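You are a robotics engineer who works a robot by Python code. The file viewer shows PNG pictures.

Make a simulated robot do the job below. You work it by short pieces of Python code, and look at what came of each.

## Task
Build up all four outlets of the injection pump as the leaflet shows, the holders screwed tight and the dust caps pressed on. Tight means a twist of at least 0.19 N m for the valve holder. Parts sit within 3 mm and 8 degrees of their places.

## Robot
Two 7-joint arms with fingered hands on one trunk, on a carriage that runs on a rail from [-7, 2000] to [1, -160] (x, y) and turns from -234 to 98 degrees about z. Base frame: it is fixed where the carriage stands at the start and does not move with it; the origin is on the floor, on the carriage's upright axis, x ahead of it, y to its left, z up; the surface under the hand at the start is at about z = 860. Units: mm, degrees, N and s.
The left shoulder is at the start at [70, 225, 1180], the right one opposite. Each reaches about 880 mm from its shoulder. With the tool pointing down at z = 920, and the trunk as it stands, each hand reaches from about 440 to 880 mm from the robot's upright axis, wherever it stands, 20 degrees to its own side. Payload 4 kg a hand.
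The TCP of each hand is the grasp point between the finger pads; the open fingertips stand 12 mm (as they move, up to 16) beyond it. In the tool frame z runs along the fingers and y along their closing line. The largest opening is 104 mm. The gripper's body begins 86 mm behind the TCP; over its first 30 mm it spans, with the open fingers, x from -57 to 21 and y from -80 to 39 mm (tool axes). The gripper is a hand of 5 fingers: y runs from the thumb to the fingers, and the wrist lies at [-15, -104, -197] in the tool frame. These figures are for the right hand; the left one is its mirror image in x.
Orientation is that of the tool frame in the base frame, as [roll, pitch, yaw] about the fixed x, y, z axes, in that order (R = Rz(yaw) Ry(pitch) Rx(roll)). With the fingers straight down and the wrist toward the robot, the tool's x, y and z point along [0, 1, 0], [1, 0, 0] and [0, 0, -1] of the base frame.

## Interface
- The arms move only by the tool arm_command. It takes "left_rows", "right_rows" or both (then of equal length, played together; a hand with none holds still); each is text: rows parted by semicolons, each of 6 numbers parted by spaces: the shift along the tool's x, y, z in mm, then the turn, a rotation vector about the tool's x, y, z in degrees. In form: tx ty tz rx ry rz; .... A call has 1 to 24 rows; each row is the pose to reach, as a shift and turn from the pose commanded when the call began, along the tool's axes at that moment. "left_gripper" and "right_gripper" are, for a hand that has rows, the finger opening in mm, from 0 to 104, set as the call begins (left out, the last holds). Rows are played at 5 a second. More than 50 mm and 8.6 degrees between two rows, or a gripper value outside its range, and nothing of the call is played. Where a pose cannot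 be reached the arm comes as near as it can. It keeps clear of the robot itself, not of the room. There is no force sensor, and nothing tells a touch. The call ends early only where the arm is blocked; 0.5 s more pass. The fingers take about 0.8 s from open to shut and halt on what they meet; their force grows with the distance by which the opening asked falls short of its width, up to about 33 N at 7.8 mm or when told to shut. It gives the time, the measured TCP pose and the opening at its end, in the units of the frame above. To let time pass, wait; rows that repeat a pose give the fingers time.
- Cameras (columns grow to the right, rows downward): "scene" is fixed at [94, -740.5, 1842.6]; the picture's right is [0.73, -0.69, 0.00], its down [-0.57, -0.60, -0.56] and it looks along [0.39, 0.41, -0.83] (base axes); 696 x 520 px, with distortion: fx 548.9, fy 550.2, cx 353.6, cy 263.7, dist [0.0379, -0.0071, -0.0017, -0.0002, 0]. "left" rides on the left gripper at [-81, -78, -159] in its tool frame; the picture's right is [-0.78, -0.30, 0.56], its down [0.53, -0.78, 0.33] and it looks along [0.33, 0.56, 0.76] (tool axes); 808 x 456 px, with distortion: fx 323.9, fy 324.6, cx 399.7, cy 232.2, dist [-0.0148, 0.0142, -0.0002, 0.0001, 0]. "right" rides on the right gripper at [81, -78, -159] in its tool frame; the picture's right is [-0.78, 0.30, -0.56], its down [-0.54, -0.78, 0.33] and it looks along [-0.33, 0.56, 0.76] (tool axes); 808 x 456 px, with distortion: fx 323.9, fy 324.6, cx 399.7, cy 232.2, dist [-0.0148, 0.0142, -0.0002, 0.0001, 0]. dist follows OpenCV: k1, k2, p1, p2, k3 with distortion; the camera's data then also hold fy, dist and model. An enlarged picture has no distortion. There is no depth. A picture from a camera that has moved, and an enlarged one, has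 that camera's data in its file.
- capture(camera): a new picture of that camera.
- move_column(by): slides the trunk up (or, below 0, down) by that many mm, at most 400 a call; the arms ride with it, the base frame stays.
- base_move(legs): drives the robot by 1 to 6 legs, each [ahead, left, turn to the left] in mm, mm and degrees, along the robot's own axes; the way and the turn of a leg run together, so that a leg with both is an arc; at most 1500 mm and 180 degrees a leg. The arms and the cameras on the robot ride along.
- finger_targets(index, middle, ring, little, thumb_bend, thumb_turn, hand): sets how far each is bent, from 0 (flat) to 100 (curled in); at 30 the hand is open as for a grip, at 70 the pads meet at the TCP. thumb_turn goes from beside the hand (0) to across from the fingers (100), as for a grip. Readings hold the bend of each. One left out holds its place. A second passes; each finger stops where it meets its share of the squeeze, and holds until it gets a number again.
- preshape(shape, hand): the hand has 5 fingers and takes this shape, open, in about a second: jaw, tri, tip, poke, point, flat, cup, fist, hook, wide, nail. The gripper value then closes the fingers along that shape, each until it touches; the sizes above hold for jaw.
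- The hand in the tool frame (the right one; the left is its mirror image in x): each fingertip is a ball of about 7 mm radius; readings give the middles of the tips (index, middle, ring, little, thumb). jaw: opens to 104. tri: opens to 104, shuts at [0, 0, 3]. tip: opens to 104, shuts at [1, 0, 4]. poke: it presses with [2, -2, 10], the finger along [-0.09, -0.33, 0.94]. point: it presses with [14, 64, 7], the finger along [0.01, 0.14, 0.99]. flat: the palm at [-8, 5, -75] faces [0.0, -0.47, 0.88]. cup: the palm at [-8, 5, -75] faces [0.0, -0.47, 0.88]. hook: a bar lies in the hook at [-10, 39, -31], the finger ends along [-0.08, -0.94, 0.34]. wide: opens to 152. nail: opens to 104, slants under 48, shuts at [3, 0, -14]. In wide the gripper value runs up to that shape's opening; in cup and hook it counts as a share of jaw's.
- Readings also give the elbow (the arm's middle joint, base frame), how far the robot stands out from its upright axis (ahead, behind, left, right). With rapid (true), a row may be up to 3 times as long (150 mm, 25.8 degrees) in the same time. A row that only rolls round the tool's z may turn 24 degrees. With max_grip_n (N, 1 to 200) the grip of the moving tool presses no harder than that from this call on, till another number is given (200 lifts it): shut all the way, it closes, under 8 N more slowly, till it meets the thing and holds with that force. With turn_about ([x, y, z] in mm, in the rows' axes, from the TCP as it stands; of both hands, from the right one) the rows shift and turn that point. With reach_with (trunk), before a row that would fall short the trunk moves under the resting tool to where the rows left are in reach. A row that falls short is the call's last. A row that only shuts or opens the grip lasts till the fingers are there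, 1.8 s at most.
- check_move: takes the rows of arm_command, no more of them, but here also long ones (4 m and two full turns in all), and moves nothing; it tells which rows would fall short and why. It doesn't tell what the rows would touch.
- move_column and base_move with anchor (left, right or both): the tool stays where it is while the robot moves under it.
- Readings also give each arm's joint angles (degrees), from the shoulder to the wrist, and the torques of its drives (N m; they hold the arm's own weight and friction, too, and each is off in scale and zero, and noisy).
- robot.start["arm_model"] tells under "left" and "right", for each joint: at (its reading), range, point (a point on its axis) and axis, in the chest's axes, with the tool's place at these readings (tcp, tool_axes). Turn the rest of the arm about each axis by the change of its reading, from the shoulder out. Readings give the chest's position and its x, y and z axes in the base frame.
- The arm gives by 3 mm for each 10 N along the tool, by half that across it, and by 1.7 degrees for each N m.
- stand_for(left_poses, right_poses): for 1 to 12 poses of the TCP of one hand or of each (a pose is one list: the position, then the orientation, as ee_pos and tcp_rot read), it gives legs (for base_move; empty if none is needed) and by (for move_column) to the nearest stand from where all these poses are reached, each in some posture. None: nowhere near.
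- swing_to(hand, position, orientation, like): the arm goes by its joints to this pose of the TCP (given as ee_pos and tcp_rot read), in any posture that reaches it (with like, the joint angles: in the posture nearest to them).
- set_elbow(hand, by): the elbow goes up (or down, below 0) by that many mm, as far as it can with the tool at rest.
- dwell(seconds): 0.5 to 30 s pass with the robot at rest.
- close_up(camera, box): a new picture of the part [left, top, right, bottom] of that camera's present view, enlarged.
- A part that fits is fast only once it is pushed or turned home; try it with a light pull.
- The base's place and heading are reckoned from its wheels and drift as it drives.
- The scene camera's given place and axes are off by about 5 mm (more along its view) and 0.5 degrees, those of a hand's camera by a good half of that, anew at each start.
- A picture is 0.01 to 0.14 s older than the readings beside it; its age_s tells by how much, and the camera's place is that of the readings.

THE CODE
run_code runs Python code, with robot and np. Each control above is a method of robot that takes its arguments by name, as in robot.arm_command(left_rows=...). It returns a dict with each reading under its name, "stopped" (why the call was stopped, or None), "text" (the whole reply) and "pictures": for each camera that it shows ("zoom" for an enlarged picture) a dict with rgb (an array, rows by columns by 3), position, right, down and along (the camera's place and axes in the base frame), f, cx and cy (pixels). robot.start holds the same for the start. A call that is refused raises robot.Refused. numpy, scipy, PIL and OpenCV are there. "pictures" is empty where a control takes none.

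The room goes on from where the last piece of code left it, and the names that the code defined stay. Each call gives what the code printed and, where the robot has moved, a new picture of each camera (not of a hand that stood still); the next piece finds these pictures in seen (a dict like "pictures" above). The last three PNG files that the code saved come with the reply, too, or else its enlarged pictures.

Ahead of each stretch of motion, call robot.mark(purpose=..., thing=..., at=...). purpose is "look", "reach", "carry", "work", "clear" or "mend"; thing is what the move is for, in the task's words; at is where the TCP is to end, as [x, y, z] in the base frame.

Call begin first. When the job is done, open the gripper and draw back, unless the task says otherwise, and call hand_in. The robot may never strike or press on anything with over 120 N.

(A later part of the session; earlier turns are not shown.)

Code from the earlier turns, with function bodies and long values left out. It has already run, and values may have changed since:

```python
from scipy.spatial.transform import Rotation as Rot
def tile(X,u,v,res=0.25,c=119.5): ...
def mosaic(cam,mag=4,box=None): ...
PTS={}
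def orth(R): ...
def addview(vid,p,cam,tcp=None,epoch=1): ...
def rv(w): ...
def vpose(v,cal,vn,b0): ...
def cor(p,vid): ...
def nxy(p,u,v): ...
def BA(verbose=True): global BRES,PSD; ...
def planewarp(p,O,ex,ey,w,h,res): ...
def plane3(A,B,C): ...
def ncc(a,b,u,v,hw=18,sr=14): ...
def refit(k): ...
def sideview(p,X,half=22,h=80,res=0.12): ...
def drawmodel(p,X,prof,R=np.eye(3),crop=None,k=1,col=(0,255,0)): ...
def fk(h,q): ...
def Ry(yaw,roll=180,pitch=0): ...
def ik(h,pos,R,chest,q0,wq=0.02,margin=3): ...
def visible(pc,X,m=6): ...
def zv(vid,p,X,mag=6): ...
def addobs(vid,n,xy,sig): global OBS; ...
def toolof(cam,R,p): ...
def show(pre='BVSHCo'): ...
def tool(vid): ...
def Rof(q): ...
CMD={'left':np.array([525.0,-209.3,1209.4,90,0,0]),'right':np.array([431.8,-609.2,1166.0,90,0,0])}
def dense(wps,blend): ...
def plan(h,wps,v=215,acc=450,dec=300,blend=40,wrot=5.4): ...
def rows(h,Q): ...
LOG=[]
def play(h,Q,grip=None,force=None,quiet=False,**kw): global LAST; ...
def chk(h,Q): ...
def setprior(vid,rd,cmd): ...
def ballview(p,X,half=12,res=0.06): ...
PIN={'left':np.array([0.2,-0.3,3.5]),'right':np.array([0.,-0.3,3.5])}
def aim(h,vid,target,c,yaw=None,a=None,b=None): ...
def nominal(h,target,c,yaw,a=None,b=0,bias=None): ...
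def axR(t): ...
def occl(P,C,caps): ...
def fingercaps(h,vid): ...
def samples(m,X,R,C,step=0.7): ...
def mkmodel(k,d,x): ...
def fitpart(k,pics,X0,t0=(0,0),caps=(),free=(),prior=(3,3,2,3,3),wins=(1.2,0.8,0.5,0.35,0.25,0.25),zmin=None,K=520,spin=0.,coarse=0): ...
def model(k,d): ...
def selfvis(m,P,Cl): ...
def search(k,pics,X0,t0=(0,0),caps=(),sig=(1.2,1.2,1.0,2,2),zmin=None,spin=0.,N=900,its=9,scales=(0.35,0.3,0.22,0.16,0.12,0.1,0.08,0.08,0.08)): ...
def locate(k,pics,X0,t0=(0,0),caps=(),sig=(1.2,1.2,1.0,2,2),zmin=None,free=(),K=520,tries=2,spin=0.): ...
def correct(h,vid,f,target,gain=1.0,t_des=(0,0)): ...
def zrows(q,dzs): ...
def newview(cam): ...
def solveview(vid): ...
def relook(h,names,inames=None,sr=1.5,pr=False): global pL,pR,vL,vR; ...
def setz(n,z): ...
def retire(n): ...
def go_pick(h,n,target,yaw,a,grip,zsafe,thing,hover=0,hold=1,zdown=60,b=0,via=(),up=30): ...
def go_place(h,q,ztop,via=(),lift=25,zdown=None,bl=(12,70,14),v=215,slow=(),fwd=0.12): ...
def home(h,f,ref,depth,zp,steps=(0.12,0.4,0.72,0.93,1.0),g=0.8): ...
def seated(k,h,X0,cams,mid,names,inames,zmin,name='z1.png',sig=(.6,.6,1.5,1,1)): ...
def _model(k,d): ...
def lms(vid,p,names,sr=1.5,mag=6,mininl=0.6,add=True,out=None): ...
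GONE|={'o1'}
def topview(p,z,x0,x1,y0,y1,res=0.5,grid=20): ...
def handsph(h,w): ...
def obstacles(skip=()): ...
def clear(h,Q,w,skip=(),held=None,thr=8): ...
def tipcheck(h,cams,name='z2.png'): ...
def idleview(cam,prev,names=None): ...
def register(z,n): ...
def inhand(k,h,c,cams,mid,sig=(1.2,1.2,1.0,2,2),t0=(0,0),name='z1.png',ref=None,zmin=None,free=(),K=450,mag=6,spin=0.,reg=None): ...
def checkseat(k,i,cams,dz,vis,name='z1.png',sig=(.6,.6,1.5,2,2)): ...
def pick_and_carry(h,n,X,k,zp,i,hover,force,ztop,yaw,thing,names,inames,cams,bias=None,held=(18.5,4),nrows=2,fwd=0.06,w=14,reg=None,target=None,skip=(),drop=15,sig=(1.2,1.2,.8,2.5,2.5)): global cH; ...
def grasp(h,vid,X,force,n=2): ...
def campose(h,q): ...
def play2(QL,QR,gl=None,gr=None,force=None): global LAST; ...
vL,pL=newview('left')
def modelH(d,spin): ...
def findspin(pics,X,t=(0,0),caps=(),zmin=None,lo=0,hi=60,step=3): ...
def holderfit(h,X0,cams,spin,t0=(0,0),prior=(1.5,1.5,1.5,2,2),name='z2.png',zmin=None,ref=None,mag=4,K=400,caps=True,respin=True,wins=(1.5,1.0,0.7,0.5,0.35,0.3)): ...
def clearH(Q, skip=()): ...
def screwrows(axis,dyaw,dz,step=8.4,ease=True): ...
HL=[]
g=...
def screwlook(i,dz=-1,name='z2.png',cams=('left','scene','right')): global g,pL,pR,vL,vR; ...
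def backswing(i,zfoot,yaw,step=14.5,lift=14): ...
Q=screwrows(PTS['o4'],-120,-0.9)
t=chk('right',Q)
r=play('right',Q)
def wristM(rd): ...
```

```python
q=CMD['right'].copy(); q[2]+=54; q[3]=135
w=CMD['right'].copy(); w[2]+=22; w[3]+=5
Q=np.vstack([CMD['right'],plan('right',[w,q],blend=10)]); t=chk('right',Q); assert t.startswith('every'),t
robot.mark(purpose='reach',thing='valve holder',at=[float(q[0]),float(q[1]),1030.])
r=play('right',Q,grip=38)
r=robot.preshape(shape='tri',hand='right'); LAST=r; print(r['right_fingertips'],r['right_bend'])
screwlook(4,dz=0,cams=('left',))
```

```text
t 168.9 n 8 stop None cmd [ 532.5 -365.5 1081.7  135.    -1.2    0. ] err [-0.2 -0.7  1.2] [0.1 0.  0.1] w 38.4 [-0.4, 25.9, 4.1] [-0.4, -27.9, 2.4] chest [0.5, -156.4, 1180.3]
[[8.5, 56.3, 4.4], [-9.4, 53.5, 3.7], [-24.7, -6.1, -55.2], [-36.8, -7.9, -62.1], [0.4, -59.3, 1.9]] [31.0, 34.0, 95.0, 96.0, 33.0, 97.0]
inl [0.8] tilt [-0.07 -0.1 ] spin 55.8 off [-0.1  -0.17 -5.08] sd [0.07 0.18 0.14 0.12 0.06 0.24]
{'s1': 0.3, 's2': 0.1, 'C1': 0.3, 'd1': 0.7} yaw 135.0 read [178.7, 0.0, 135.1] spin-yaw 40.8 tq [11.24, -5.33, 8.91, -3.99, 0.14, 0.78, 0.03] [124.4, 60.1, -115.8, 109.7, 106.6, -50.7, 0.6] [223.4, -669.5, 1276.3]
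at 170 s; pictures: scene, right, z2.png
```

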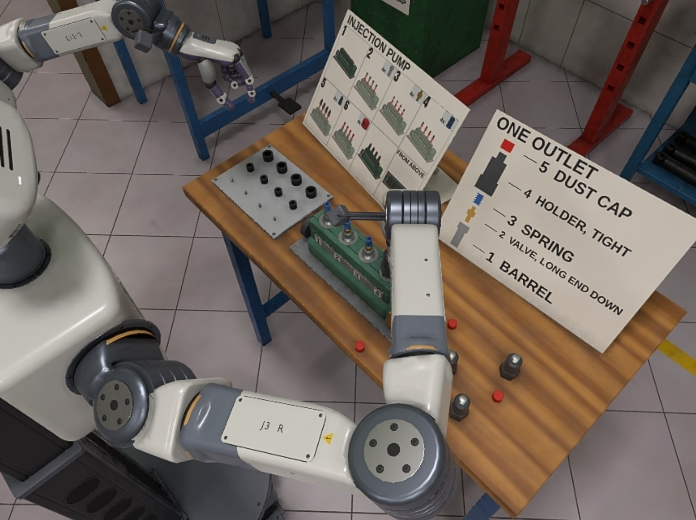

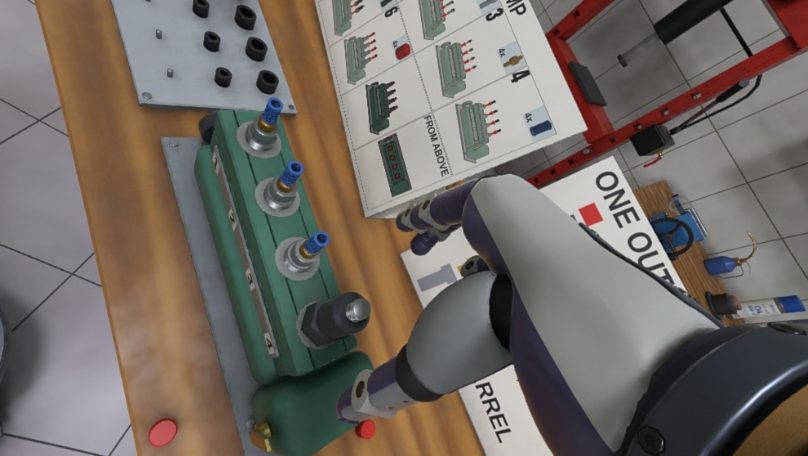

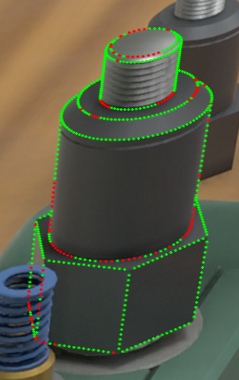

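```python
PIN['right']=np.array([-0.3,-0.3,4.0]); cP=PIN['right'].copy(); ZP=46.5
q=nominal('right',np.r_[PTS['o4'][:2],g['X'][2]+ZP],PIN['right'],225,a=-1.2,b=0,bias=np.zeros(3))
w=q.copy(); w[2]+=22; w[3]=220
Q=plan('right',[w,q],blend=10,wrot=5.2); t=chk('right',Q); print(len(Q),t[:300]); assert t.startswith('every'),t
r=play('right',Q,grip=40); print(r['right_fingertips'],r['right_joint angles'],r['right_elbow'])
vR,pR=newview('right'); tipcheck('right',['right','scene'])
```

```text
14 every row is in reach
right fingertips at the last pose, as now bent (base frame): [[486.0, -331.0, 1027.0], [499.0, -320.0, 1026.0], [555.0, -353.0, 1084.0], [564.0, -345.0, 1091.0], [573.0, -407.0, 1026.0]]
t 173.0 n 14 stop None cmd [ 531.3 -365.4 1029.5  225.    -1.2    0. ] err [-1.3  0.2  0.5] [0.4 0.1 0.2] w 38.4 [8.1, 27.4, 4.0] [0.6, -27.6, 3.0] chest [-0.2, -157.4, 1179.4]
[[8.1, 27.4, 4.0], [-9.0, 26.8, 3.9], [-24.7, -6.1, -55.2], [-35.7, -8.5, -62.6], [0.6, -27.6, 3.0]] [101.4, 40.4, -101.4, 73.7, 137.1, -96.7, -101.1] [336.4, -589.2, 1227.5]
at 173 s; pictures: scene, right, z2.png
```

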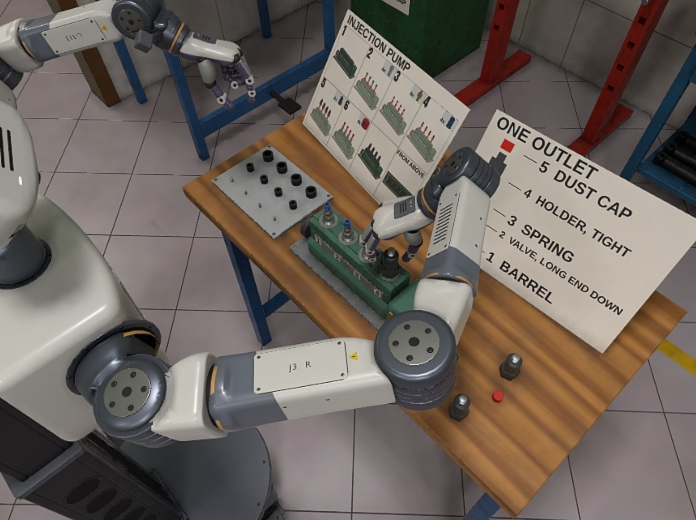

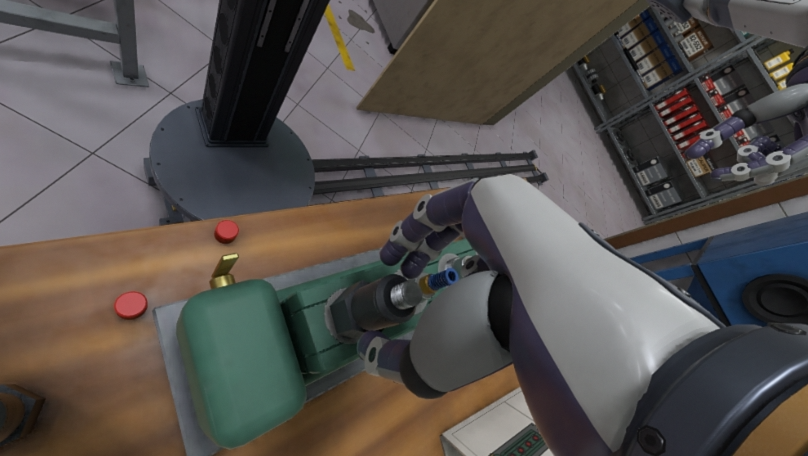

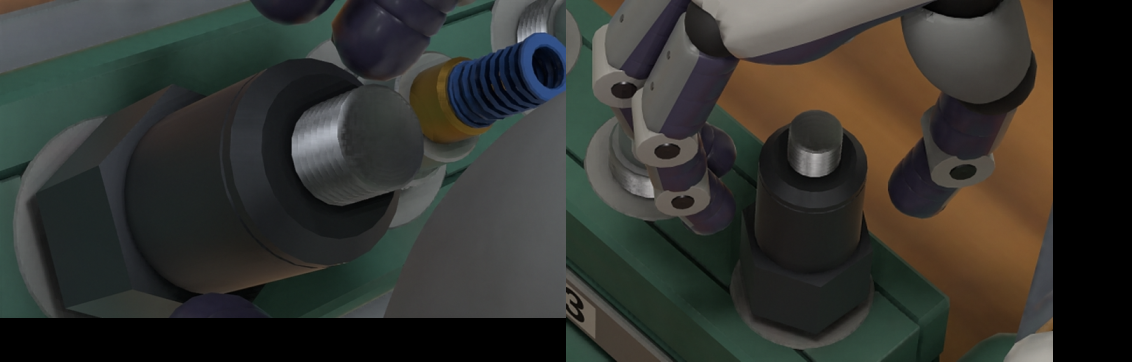

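```python
cP=np.array([-0.3,0.8,4.0])
robot.mark(purpose='work',thing='valve holder',at=CMD['right'][:3].tolist())
r=play('right',[CMD['right']],grip=0,force=16); print(r['right_fingertips'],wristM(r))
def screwlook(i,dz=-1,name='z2.png',cams=('left',)):
    global g,vL,pL,vR,pR
    vL,pL=idleview('left',vL); lms(vL,pL,[n for n in ('s1','s2','C1','d1') if n not in GONE],sr=1.0); e=solveview(vL)
    vR,pR=newview('right')
    X0=PTS['o%d'%i].copy(); X0[2]=g['X'][2]+dz
    g=holderfit('right',X0,list(cams),0,ref=PTS['o%d'%i],respin=True,K=380,prior=(.1,.1,2.0,.1,.1),name=name)
    ft=LAST['right_fingertips']; Mt,tau=wristM(LAST)
    with np.printoptions(precision=2): print('yaw',CMD['right'][3],'read',LAST['right_tcp_rot'][2],'spin-yaw %.1f'%((g['spin']-CMD['right'][3])%60),'M',Mt,'tau %.2f'%tau,'tips',ft[0],ft[1],ft[4],LAST['right_joint angles'])
    HL.append((i,CMD['right'][3],g['spin'],g['X'][2]-PTS['o%d'%i][2]))
screwlook(4,dz=0,cams=('left','scene'))
Q=screwrows(PTS['o4'],-60,-0.4); t=chk('right',Q); assert t.startswith('every'),t
r=play('right',Q)
screwlook(4,dz=-0.3)
```

```text
t 174.1 n 1 stop None cmd [ 531.3 -365.4 1029.5  225.    -1.2    0. ] err [-1.   0.3  0.2] [0.3 0.  0.1] w 22.3 [8.7, 16.7, 3.0] [0.3, -19.5, 3.4] chest [0.0, -157.4, 1179.3]
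[[8.7, 16.7, 3.0], [-9.0, 17.1, 4.1], [-24.5, -6.8, -57.0], [-35.8, -8.1, -63.4], [0.3, -19.5, 3.4]] (array([-1. ,  0.1, -0.1]), np.float64(-0.08725182666661521))
inl [0.56 0.84] tilt [ 0.01 -0.02] spin 55.7 off [-0.05 -0.1  -4.95] sd [0.04 0.05 0.03 0.05 0.05 0.19]
yaw 225.0 read -134.9 spin-yaw 10.7 M [-0.97  0.12 -0.07] tau -0.09 tips [8.7, 16.7, 3.0] [-9.0, 17.1, 4.1] [0.3, -19.5, 3.4] [101.4, 40.4, -101.4, 73.7, 137.1, -96.7, -101.0]
t 176.5 n 9 stop None cmd [ 531.2 -366.1 1029.1  165.    -1.2    0. ] err [-0.5  2.1 -0.2] [ 0.1  0.1 -0. ] w 19.2 [8.9, 16.9, 4.2] [0.8, -19.2, 3.2] chest [-0.8, -155.9, 1180.7]
inl [0.74] tilt [ 0.01 -0.1 ] spin 55.9 off [-0.08 -0.04 -5.24] sd [0.05 0.1  0.09 0.09 0.06 0.26]
yaw 165.0 read 165.0 spin-yaw 10.9 M [-0.72 -0.2   0.04] tau -0.12 tips [8.9, 16.9, 4.2] [-9.0, 17.1, 4.1] [0.8, -19.2, 3.2] [110.1, 57.9, -109.4, 99.0, 126.1, -56.7, -44.8]
at 176 s; pictures: scene, right, z2.png
```

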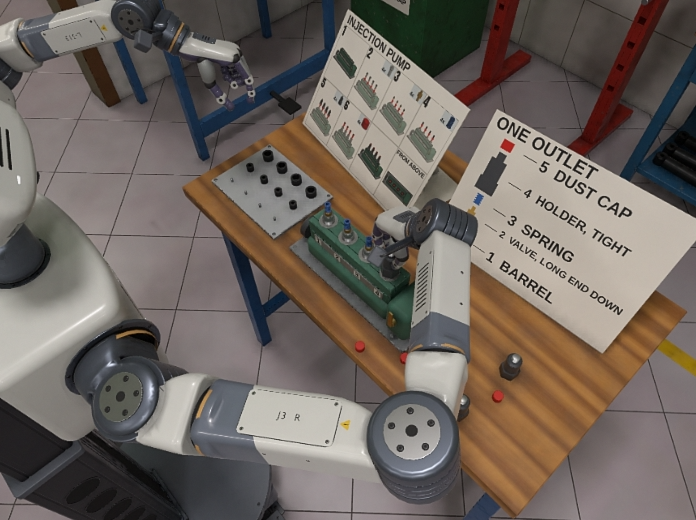

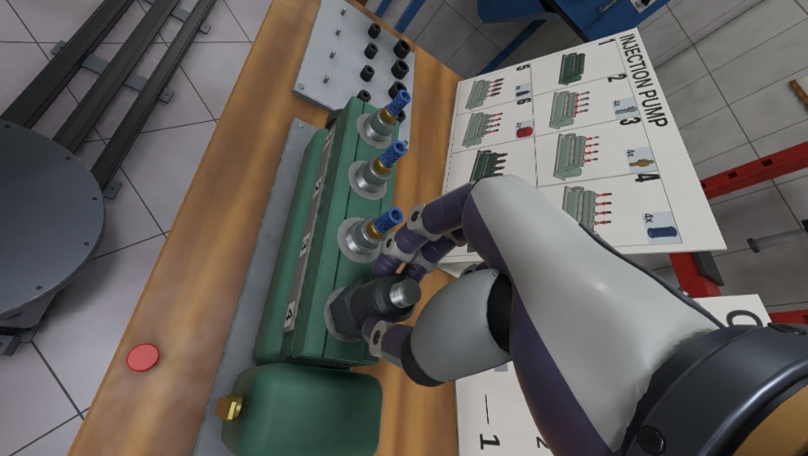

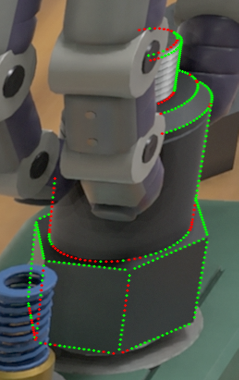

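```python
Q=screwrows(PTS['o4'],-150,-0.85); t=chk('right',Q); assert t.startswith('every'),t
r=play('right',Q)
screwlook(4,dz=-0.7)
```

```text
t 180.7 n 19 stop None cmd [ 531.7 -364.4 1028.2   15.    -1.2    0. ] err [0.2 0.6 1.4] [-0.2 -0.1 -0.2] w 19.2 [8.5, 15.6, 3.5] [0.1, -19.0, 3.1] chest [0.1, -157.3, 1179.0]
inl [0.79] tilt [ 0.07 -0.12] spin 28.2 off [-0.12 -0.02 -5.83] sd [0.05 0.1  0.09 0.09 0.07 0.21]
yaw 15.0 read 14.8 spin-yaw 13.2 M [-0.08 -0.34  0.24] tau 0.06 tips [8.5, 15.6, 3.5] [-9.0, 17.1, 4.1] [0.1, -19.0, 3.1] [120.0, 28.5, -120.8, 104.1, 88.8, -100.3, 141.7]
at 181 s; pictures: scene, right, z2.png
```

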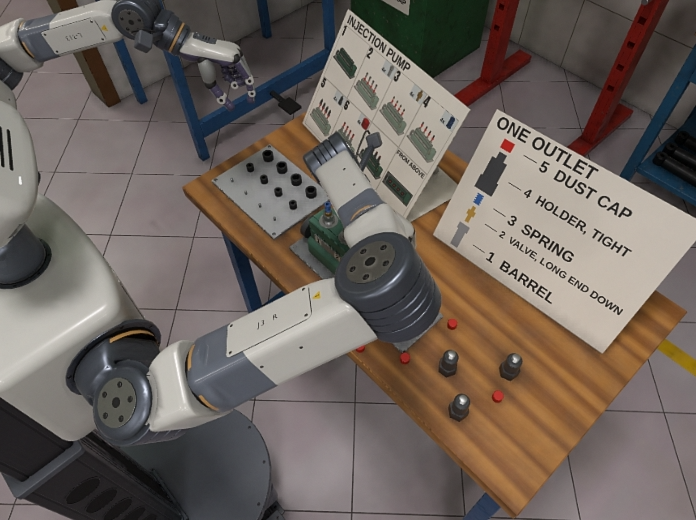

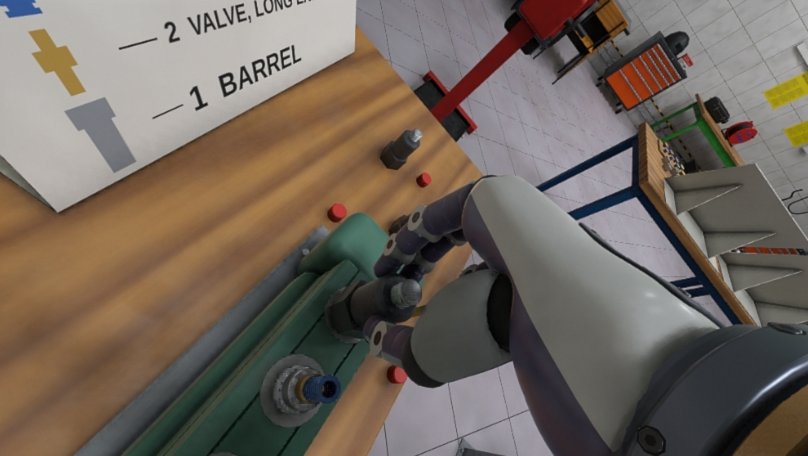

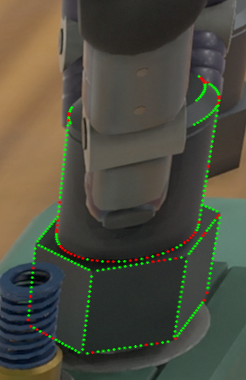

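```python
def backswing(i,zfoot,yaw,step=14.5,lift=14):
    axis=PTS['o%d'%i]; q0=CMD['right'].copy()
    q1=nominal('right',np.r_[axis[:2],zfoot+ZP],cP,yaw,a=-1.2,b=0,bias=np.zeros(3))
    n=int(np.ceil(abs(yaw-q0[3])/step))+2; w=np.ones(n); w[0]=w[-1]=0.3; w[1]=w[-2]=0.75; s=np.cumsum(w)/w.sum()
    up=np.ones(n); up[0]=0.6; up[-3:]=[0.9,0.45,0.1]
    Q=[q0]
    for u,l in zip(s,up):
        q=q0+(q1-q0)*u; q[:2]=axis[:2]-(Rof(q)@cP)[:2]; q[2]+=lift*l; Q.append(q)
    Q.append(q1); return np.array(Q)
for y,st in ((260,14.5),(260,13),(240,12),(225,11)):
    Q=backswing(4,g['X'][2],y,st); print(y,len(Q),chk('right',Q).split('fingertips')[0][:400])
```

```text
260 21 right hand would fall short: row 15, 16, 17, 18, 19, 20, 21 (row 15: joint 3, 7 at its end (1 is at the shoulder); short by 1.0 mm and 108.0 degrees; another posture of the arm reaches the last pose; with reach_with the robot looks for a place from which the rows are in reach)
right 
260 23 right hand would fall short: row 16, 17, 18, 19, 20, 21, 22, 23 (row 16: joint 3, 7 at its end (1 is at the shoulder); short by 1.0 mm and 115.0 degrees; another posture of the arm reaches the last pose; with reach_with the robot looks for a place from which the rows are in reach)
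right 
240 23 right hand would fall short: row 18, 19, 20, 21, 22, 23 (row 18: joint 3, 7 at its end (1 is at the shoulder); short by 1.0 mm and 106.0 degrees; another posture of the arm reaches the last pose; with reach_with the robot looks for a place from which the rows are in reach)
right 
225 24 right hand would fall short: row 20, 21, 22, 23, 24 (row 20: joint 3, 7 at its end (1 is at the shoulder); short by 1.0 mm and 106.0 degrees; another posture of the arm reaches the last pose; with reach_with the robot looks for a place from which the rows are in reach)
right
at 181 s; pictures: scene
```

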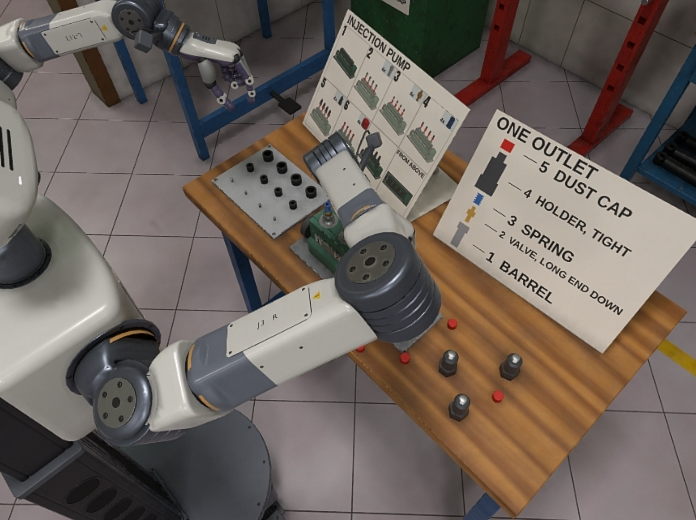

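```python
def rows(h,Q):
    p0=CMD[h][:3];R0=Rof(CMD[h]); o=[]; prev=np.zeros(3)
    for q in Q:
        w=np.degrees(Rot.from_matrix(R0.T@Rof(q)).as_rotvec()); n=np.linalg.norm(w)
        if n>1e-6: w=min([w,w*(n-360)/n],key=lambda a:np.linalg.norm(a-prev))
        prev=w; o.append(' '.join('%.3f'%x for x in np.r_[R0.T@(q[:3]-p0),w]))
    return '; '.join(o)
for y in (260,270,280,290):
    Q=backswing(4,g['X'][2],y,16); print(y,len(Q),chk('right',Q).split('fingertips')[0][:200])
for y in (5,-5,-15,-25):
    Q=screwrows(PTS['o4'],y-15,0); print(y,chk('right',Q).split('fingertips')[0][:200])
```

```text
260 20 every row is in reach
right 
270 20 every row is in reach
right 
280 21 every row is in reach
right 
290 22 every row is in reach
right 
5 every row is in reach
right 
-5 every row is in reach
right 
-15 every row is in reach
right 
-25 every row is in reach
right
at 181 s; pictures: scene
```

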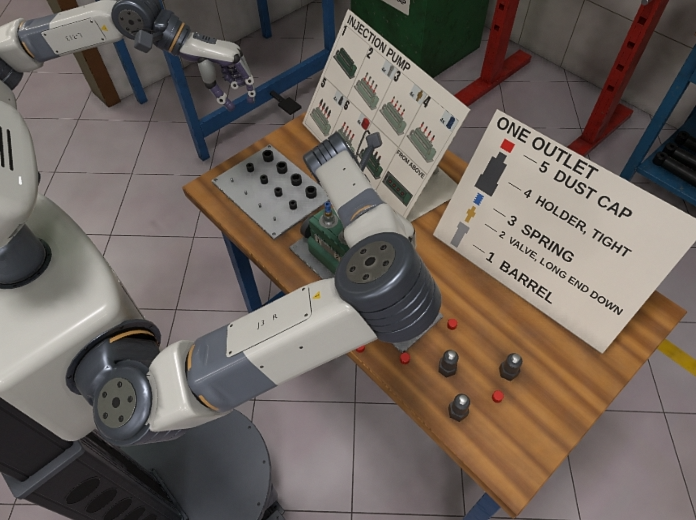

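```python
def regrip(i,yaw,force=16,step=16):
    Q=backswing(i,g['X'][2],yaw,step); t=chk('right',Q); assert t.startswith('every'),t
    robot.mark(purpose='reach',thing='valve holder',at=Q[-1,:3].tolist())
    r=play('right',Q,grip=37,rapid=True)
    assert np.abs(np.array(r['right_ee_pos'])-CMD['right'][:3]).max()<3.5
    robot.mark(purpose='work',thing='valve holder',at=CMD['right'][:3].tolist())
    r=play('right',[CMD['right']],grip=0,force=force,quiet=True); print(r['right_gripper_width'],r['right_fingertips'][0],r['right_fingertips'][1],r['right_fingertips'][4],r['right_joint angles'])
PITCH=1.6
def stroke(i,dyaw,step=8.4,**kw):
    Q=screwrows(PTS['o%d'%i],dyaw,dyaw/360*PITCH,step); t=chk('right',Q); assert t.startswith('every'),t
    robot.mark(purpose='work',thing='valve holder',at=Q[-1,:3].tolist())
    if step>8.5: kw['rapid']=True
    return play('right',Q,**kw)
regrip(4,275)
screwlook(4,dz=0)
stroke(4,-135)
screwlook(4,dz=-0.6,name='z1.png')
```

```text
t 185.8 n 21 stop None cmd [ 532.6 -365.6 1028.7  275.    -1.2    0. ] err [-0.3  0.3  0.8] [ 0.1 -0.2  0.1] w 37.2 [7.8, 25.4, 4.3] [-0.5, -26.4, 3.7] chest [-0.4, -156.9, 1180.1]
22.9 [9.6, 17.2, 2.6] [-8.7, 18.4, 3.7] [1.2, -18.2, 3.5] [105.5, 26.7, -110.8, 67.5, 129.3, -115.0, -144.3]
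inl [0.64] tilt [ 0.02 -0.07] spin 27.6 off [-0.12 -0.05 -5.78] sd [0.05 0.1  0.08 0.08 0.05 0.21]
yaw 275.0 read -85.0 spin-yaw 52.6 M [-0.85  0.07 -0.  ] tau -0.03 tips [9.6, 17.2, 2.6] [-8.7, 18.4, 3.7] [1.2, -18.2, 3.5] [105.5, 26.7, -110.8, 67.5, 129.3, -115.0, -144.3]
t 191.1 n 18 stop None cmd [ 530.9 -365.8 1028.1  140.    -1.2    0. ] err [ 0.1  1.7 -0.7] [ 0.2 -0.3  0. ] w 20.2 [8.8, 15.9, 4.6] [1.2, -18.2, 3.5] chest [-0.5, -156.5, 1180.3]
inl [0.77] tilt [-0.02 -0.06] spin 15.6 off [-0.07 -0.06 -6.36] sd [0.05 0.1  0.08 0.08 0.05 0.22]
yaw 140.0 read 140.0 spin-yaw 55.6 M [-0.49  0.14 -0.17] tau -0.13 tips [8.8, 15.9, 4.6] [-8.7, 17.1, 4.3] [1.2, -18.2, 3.5] [121.7, 59.9, -122.3, 110.1, 107.9, -42.8, -7.7]
at 191 s; pictures: scene, right, z2.png, z1.png
```

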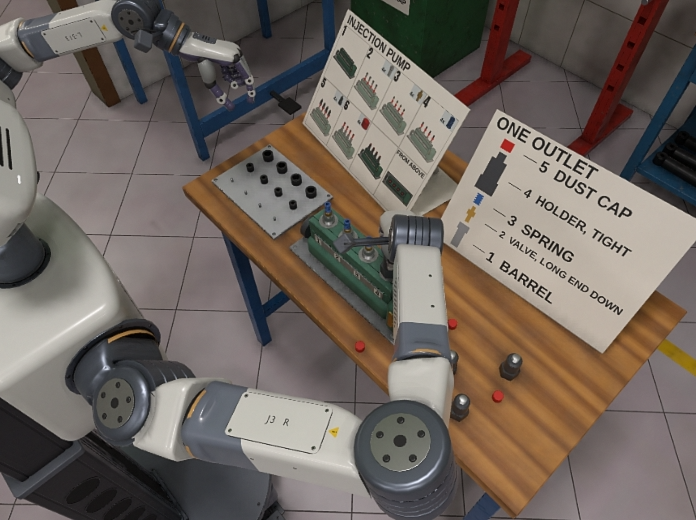

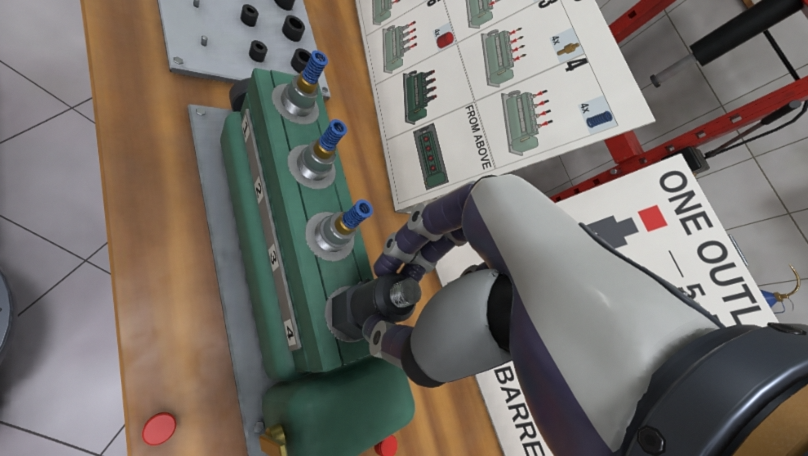

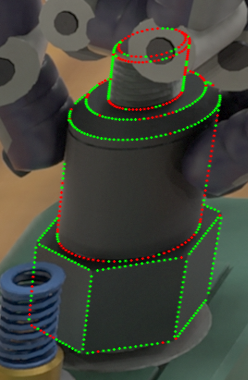

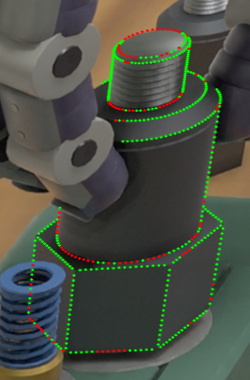

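```python
PITCH=1.55
stroke(4,-145)
screwlook(4,dz=-0.6,name='z1.png')
```

```text
t 195.5 n 19 stop None cmd [ 532.1 -364.5 1027.5   -5.    -1.2    0. ] err [-0.8 -0.9 -0.6] [-0.1 -0.1 -0. ] w 20.7 [8.8, 15.9, 4.6] [1.2, -18.2, 3.5] chest [-0.2, -156.2, 1178.3]
inl [0.72] tilt [-0.04 -0.06] spin 52.3 off [-0.02 -0.06 -6.9 ] sd [0.05 0.1  0.09 0.09 0.05 0.24]
yaw -5.0 read -5.0 spin-yaw 57.3 M [-0.49 -0.51  0.37] tau 0.07 tips [8.8, 15.9, 4.6] [-8.7, 17.1, 4.3] [1.2, -18.2, 3.5] [119.5, 23.7, -123.4, 95.1, 100.1, -103.9, 154.6]
at 195 s; pictures: scene, right, z1.png
```

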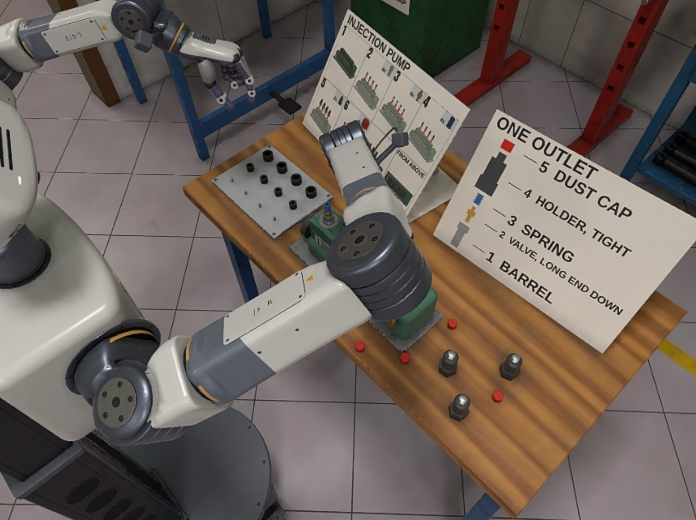

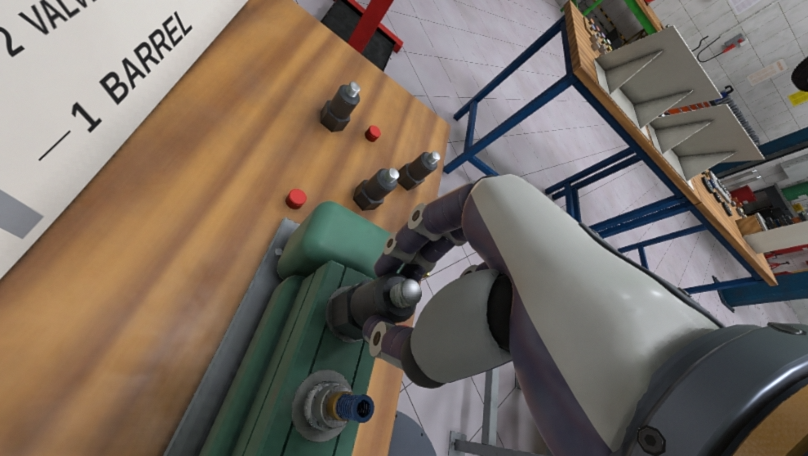

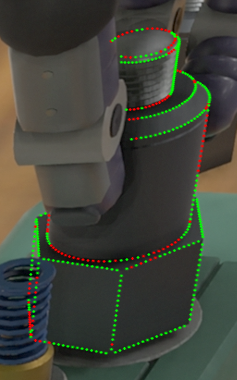

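```python
PITCH=1.5
regrip(4,275)
stroke(4,-135,step=12)
screwlook(4,dz=-0.6,name='z1.png')
```

```text
t 200.8 n 22 stop None cmd [ 532.6 -365.6 1027.6  275.    -1.2    0. ] err [ 0.9 -0.2  0.6] [0.3 0.1 0.1] w 38.8 [9.1, 26.3, 3.9] [0.0, -26.7, 2.6] chest [1.1, -156.6, 1179.5]
22.1 [9.3, 17.0, 2.9] [-8.7, 18.0, 4.2] [0.0, -18.7, 3.5] [104.9, 26.7, -109.8, 67.1, 128.8, -115.6, -144.2]
t 205.3 n 13 stop None cmd [ 530.9 -365.8 1027.1  140.    -1.2    0. ] err [-1.   1.1  0.3] [0.1 0.2 0. ] w 20.5 [9.3, 17.0, 2.9] [0.0, -18.7, 3.5] chest [0.1, -156.7, 1178.2]
inl [0.78] tilt [-0.04 -0.05] spin 36.7 off [-0.09 -0.07 -7.54] sd [0.04 0.1  0.08 0.08 0.05 0.2 ]
yaw 140.0 read 140.0 spin-yaw 16.7 M [-0.73  0.27 -0.2 ] tau -0.12 tips [9.3, 17.0, 2.9] [-8.7, 18.0, 4.2] [0.0, -18.7, 3.5] [122.0, 59.8, -122.5, 109.8, 108.5, -43.1, -8.0]
at 205 s; pictures: scene, right, z1.png
```

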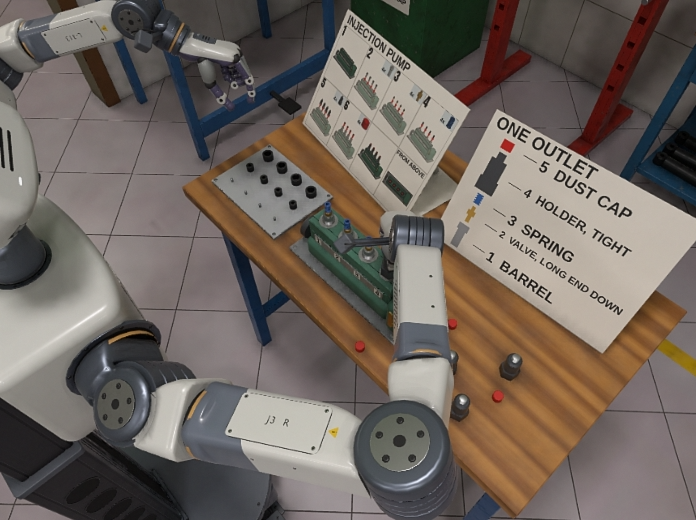

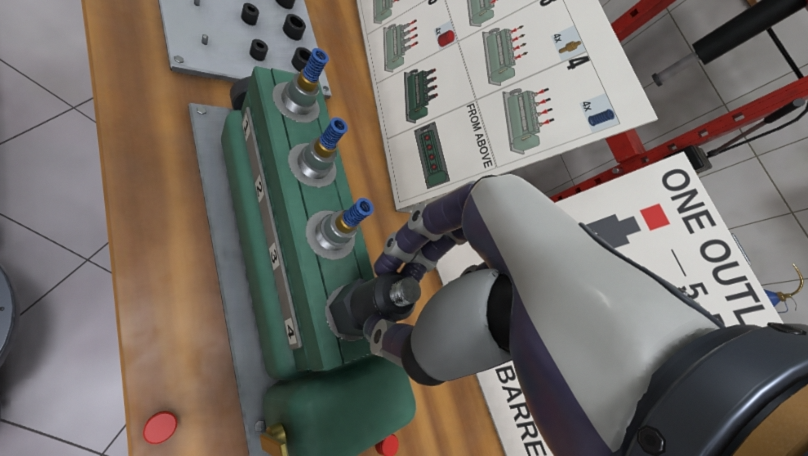

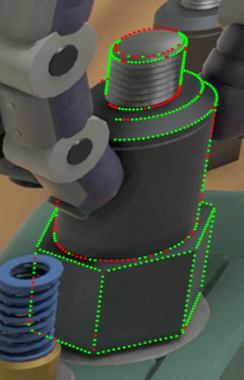

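```python
stroke(4,-145,step=12)
screwlook(4,dz=-0.6,name='z1.png')
```

```text
t 208.5 n 14 stop None cmd [ 532.1 -364.5 1026.5   -5.    -1.2    0. ] err [-1.3  1.6 -0.1] [-0.2 -0.3  0.2] w 20.0 [9.3, 17.0, 2.9] [0.0, -18.7, 3.5] chest [-0.0, -156.1, 1178.2]
inl [0.68] tilt [-0.01 -0.04] spin 14.3 off [-0.05 -0.05 -8.15] sd [0.05 0.1  0.09 0.09 0.06 0.22]
yaw -5.0 read -4.8 spin-yaw 19.3 M [-0.27 -0.17  0.1 ] tau -0.01 tips [9.3, 17.0, 2.9] [-8.9, 16.9, 3.7] [0.0, -18.7, 3.5] [118.1, 24.5, -121.3, 95.2, 98.6, -105.6, 154.8]
at 208 s; pictures: scene, right, z1.png
```

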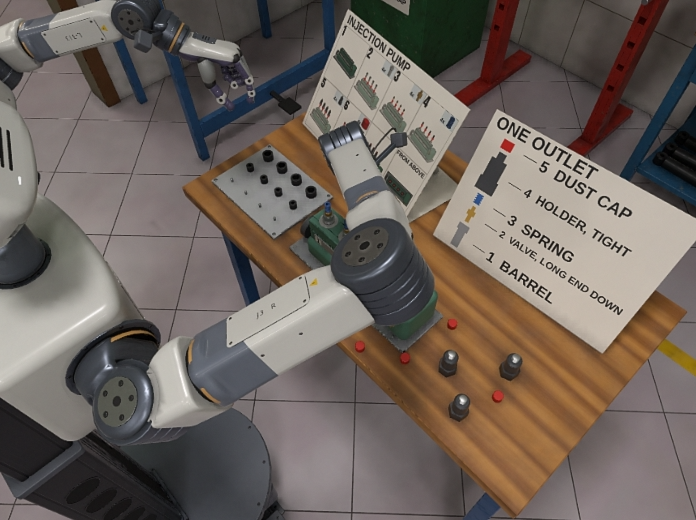

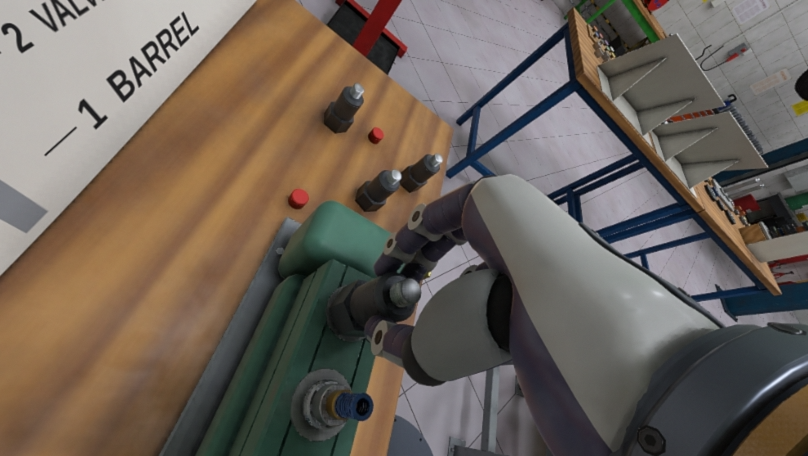

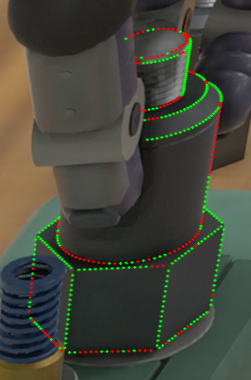

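```python
regrip(4,268)
stroke(4,-100,step=12)
screwlook(4,dz=-0.4,name='z1.png')
if abs(LAST['right_fingertips'][0][0]-8.8)<2.2:
    stroke(4,-85,step=12)
    screwlook(4,dz=-0.3,name='z2.png')
```

```text
t 214.2 n 22 stop None cmd [ 532.6 -365.7 1026.4  268.    -1.2    0. ] err [-0.5  1.1  0.4] [0.1 0.2 0.3] w 36.3 [8.5, 24.7, 4.4] [-0.9, -26.9, 3.1] chest [0.0, -157.5, 1177.3]
19.2 [10.1, 15.5, 4.0] [-9.1, 16.9, 3.9] [-0.2, -18.8, 2.7] [103.8, 28.2, -108.0, 66.7, 130.4, -114.5, -138.0]
t 218.1 n 10 stop None cmd [ 531.2 -366.1 1026.   168.    -1.2    0. ] err [-0.7  1.8 -0.6] [ 0.2  0.3 -0. ] w 19.1 [8.6, 16.1, 3.7] [-0.2, -18.8, 2.7] chest [-0.5, -157.2, 1180.1]
inl [0.73] tilt [ 0.03 -0.1 ] spin 35.5 off [-0.07 -0.   -8.51] sd [0.05 0.1  0.09 0.09 0.05 0.2 ]
yaw 168.0 read 168.0 spin-yaw 47.5 M [-0.76 -0.13  0.13] tau 0.01 tips [8.6, 16.1, 3.7] [-7.9, 16.7, 4.1] [-0.2, -18.8, 2.7] [114.1, 56.1, -115.9, 97.7, 131.6, -55.6, -51.1]
t 220.3 n 9 stop None cmd [ 530.8 -364.9 1025.6   83.    -1.2    0. ] err [ 0.1  0.7 -0.3] [ 0.2 -0.3 -0. ] w 19.2 [8.6, 16.1, 3.7] [-0.2, -18.8, 2.7] chest [-0.1, -157.1, 1179.6]
inl [0.73] tilt [ 0.03 -0.05] spin 9.6 off [-0.12 -0.06 -9.02] sd [0.05 0.1  0.08 0.08 0.05 0.27]
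yaw 83.0 read 83.0 spin-yaw 46.6 M [-0.66 -0.13  0.17] tau 0.06 tips [8.6, 16.1, 3.7] [-7.9, 17.5, 3.1] [-0.2, -18.8, 2.7] [124.5, 50.8, -123.3, 122.4, 65.6, -65.6, 84.3]
at 220 s; pictures: scene, right, z1.png, z2.png
```

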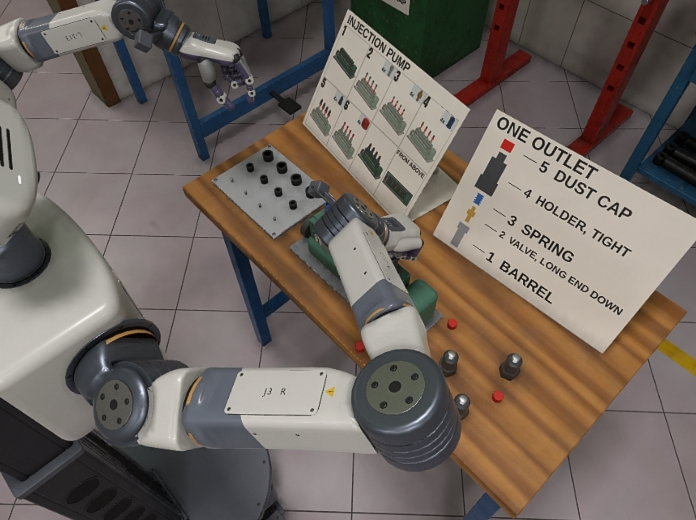

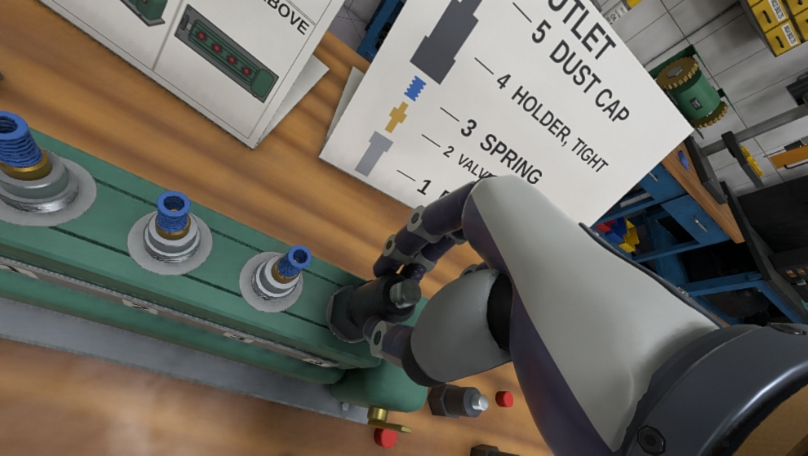

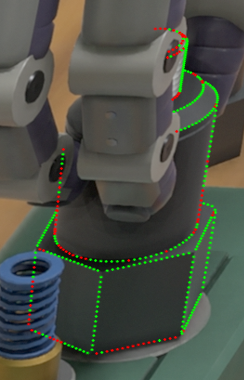

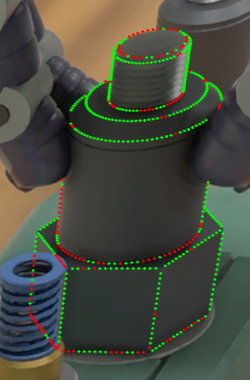

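```python
stroke(4,-93,step=10)
screwlook(4,dz=-0.3,name='z2.png')
```

```text
t 222.9 n 11 stop None cmd [ 532.1 -364.5 1025.2  -10.    -1.2    0. ] err [ 0.3 -0.5 -0.2] [-0.  -0.1 -0.2] w 19.2 [8.6, 16.1, 3.7] [-0.2, -18.8, 2.7] chest [-0.2, -157.5, 1180.2]
inl [0.72] tilt [-0.01 -0.04] spin 35.9 off [-0.12 -0.06 -9.37] sd [0.04 0.1  0.09 0.09 0.05 0.2 ]
yaw -10.0 read -10.2 spin-yaw 45.9 M [-0.64 -0.19  0.13] tau -0.02 tips [8.6, 16.1, 3.7] [-7.9, 17.5, 3.1] [-0.2, -18.8, 2.7] [118.8, 22.9, -123.8, 92.8, 102.6, -104.8, 157.9]
at 223 s; pictures: scene, right, z2.png
```

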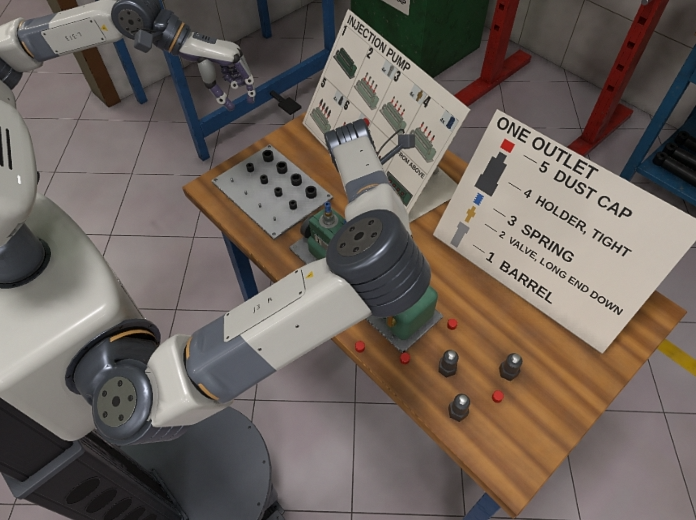

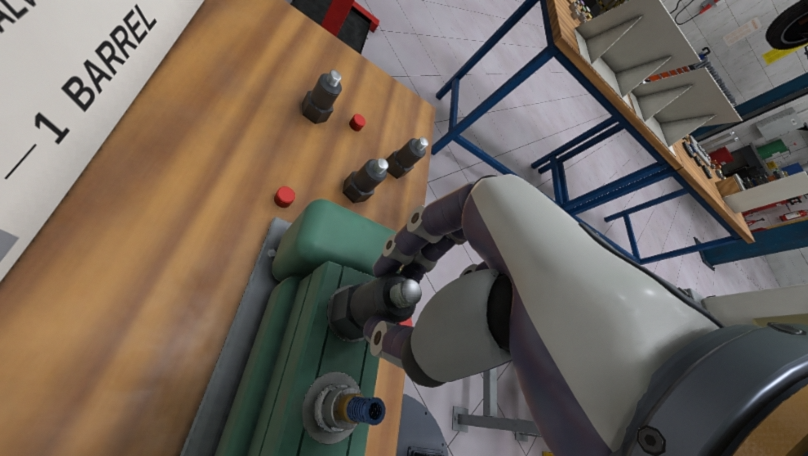

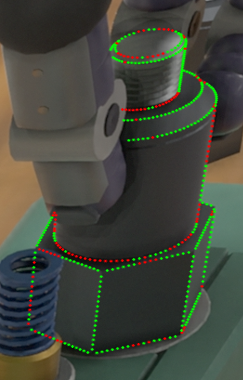

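```python
regrip(4,205)
stroke(4,-50)
screwlook(4,dz=-0.2,name='z1.png')
```

```text
t 227.6 n 18 stop None cmd [ 531.8 -366.3 1025.2  205.    -1.2    0. ] err [-0.5  0.4 -0.2] [0.  0.1 0.1] w 37.9 [7.7, 24.8, 4.0] [-1.1, -27.1, 2.9] chest [-0.0, -155.9, 1179.9]
22.6 [9.0, 17.7, 3.3] [-9.4, 18.8, 4.1] [0.4, -18.3, 2.7] [101.9, 46.8, -101.7, 80.9, 136.5, -84.0, -84.4]
t 230.9 n 7 stop None cmd [ 531.  -366.  1025.   155.    -1.2    0. ] err [-0.3  0.4  0.1] [0.1 0.3 0.2] w 19.7 [9.4, 16.4, 4.1] [-5.4, -17.0, 2.1] chest [0.7, -157.9, 1181.0]
inl [0.76] tilt [-0.   -0.09] spin 14.8 off [-0.09 -0.05 -9.31] sd [0.05 0.1  0.08 0.09 0.05 0.22]
yaw 155.0 read 155.2 spin-yaw 39.8 M [-1.37 -0.1   0.38] tau 0.22 tips [9.4, 16.4, 4.1] [-7.9, 17.3, 3.1] [-5.4, -17.0, 2.1] [111.8, 59.8, -111.6, 103.6, 119.1, -51.0, -31.5]
at 231 s; pictures: scene, right, z1.png
```

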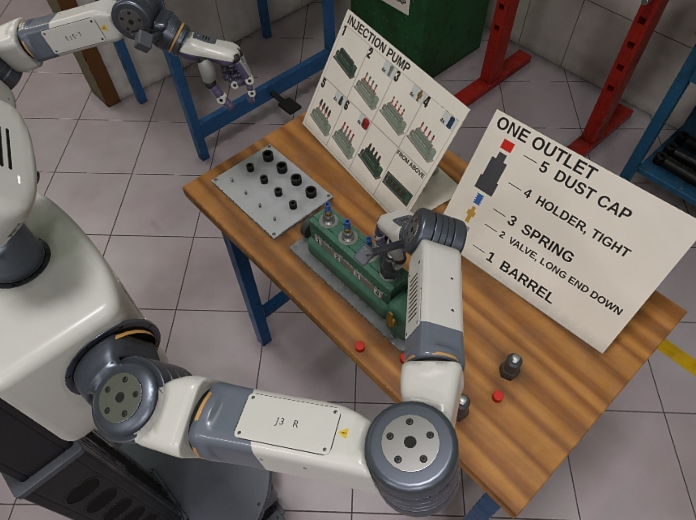

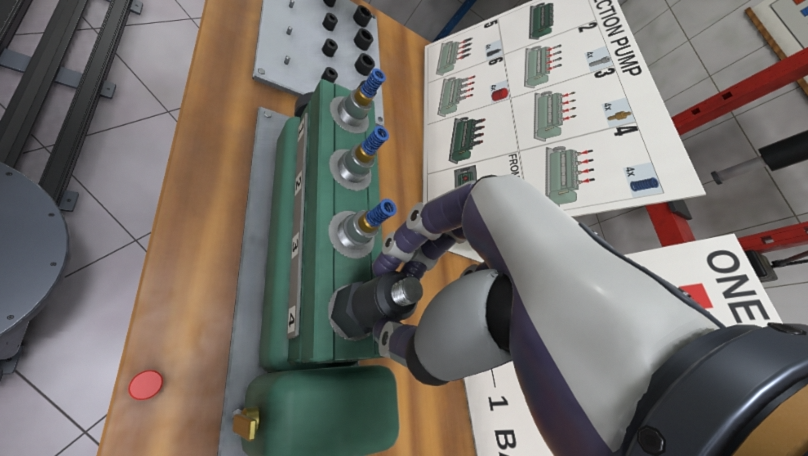

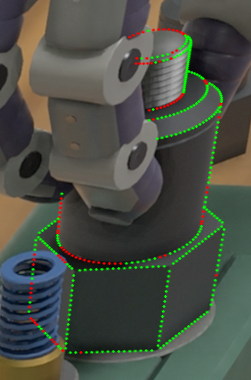

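```python
Q=screwrows(PTS['o4'],-15,0,step=5); Q=np.vstack([CMD['right'],Q]); t=chk('right',Q); assert t.startswith('every'),t
r=play('right',Q,grip=0,force=26)
screwlook(4,dz=0,name='z1.png')
```

```text
t 232.5 n 5 stop None cmd [ 530.9 -365.8 1025.   140.    -1.2    0. ] err [0.2 0.  0. ] [ 0.1 -0.1  0.7] w 17.0 [10.3, 16.8, 4.4] [-4.0, -16.5, 2.3] chest [0.4, -157.5, 1178.6]
inl [0.73] tilt [-0.03 -0.07] spin 2.0 off [-0.12 -0.07 -9.46] sd [0.05 0.1  0.08 0.08 0.05 0.24]
yaw 140.0 read 140.7 spin-yaw 42.0 M [-1.63  0.21  0.32] tau 0.30 tips [10.3, 16.8, 4.4] [-7.9, 17.3, 3.1] [-4.0, -16.5, 2.3] [118.2, 60.7, -118.0, 109.6, 107.0, -44.9, -8.3]
at 232 s; pictures: scene, right, z1.png
```

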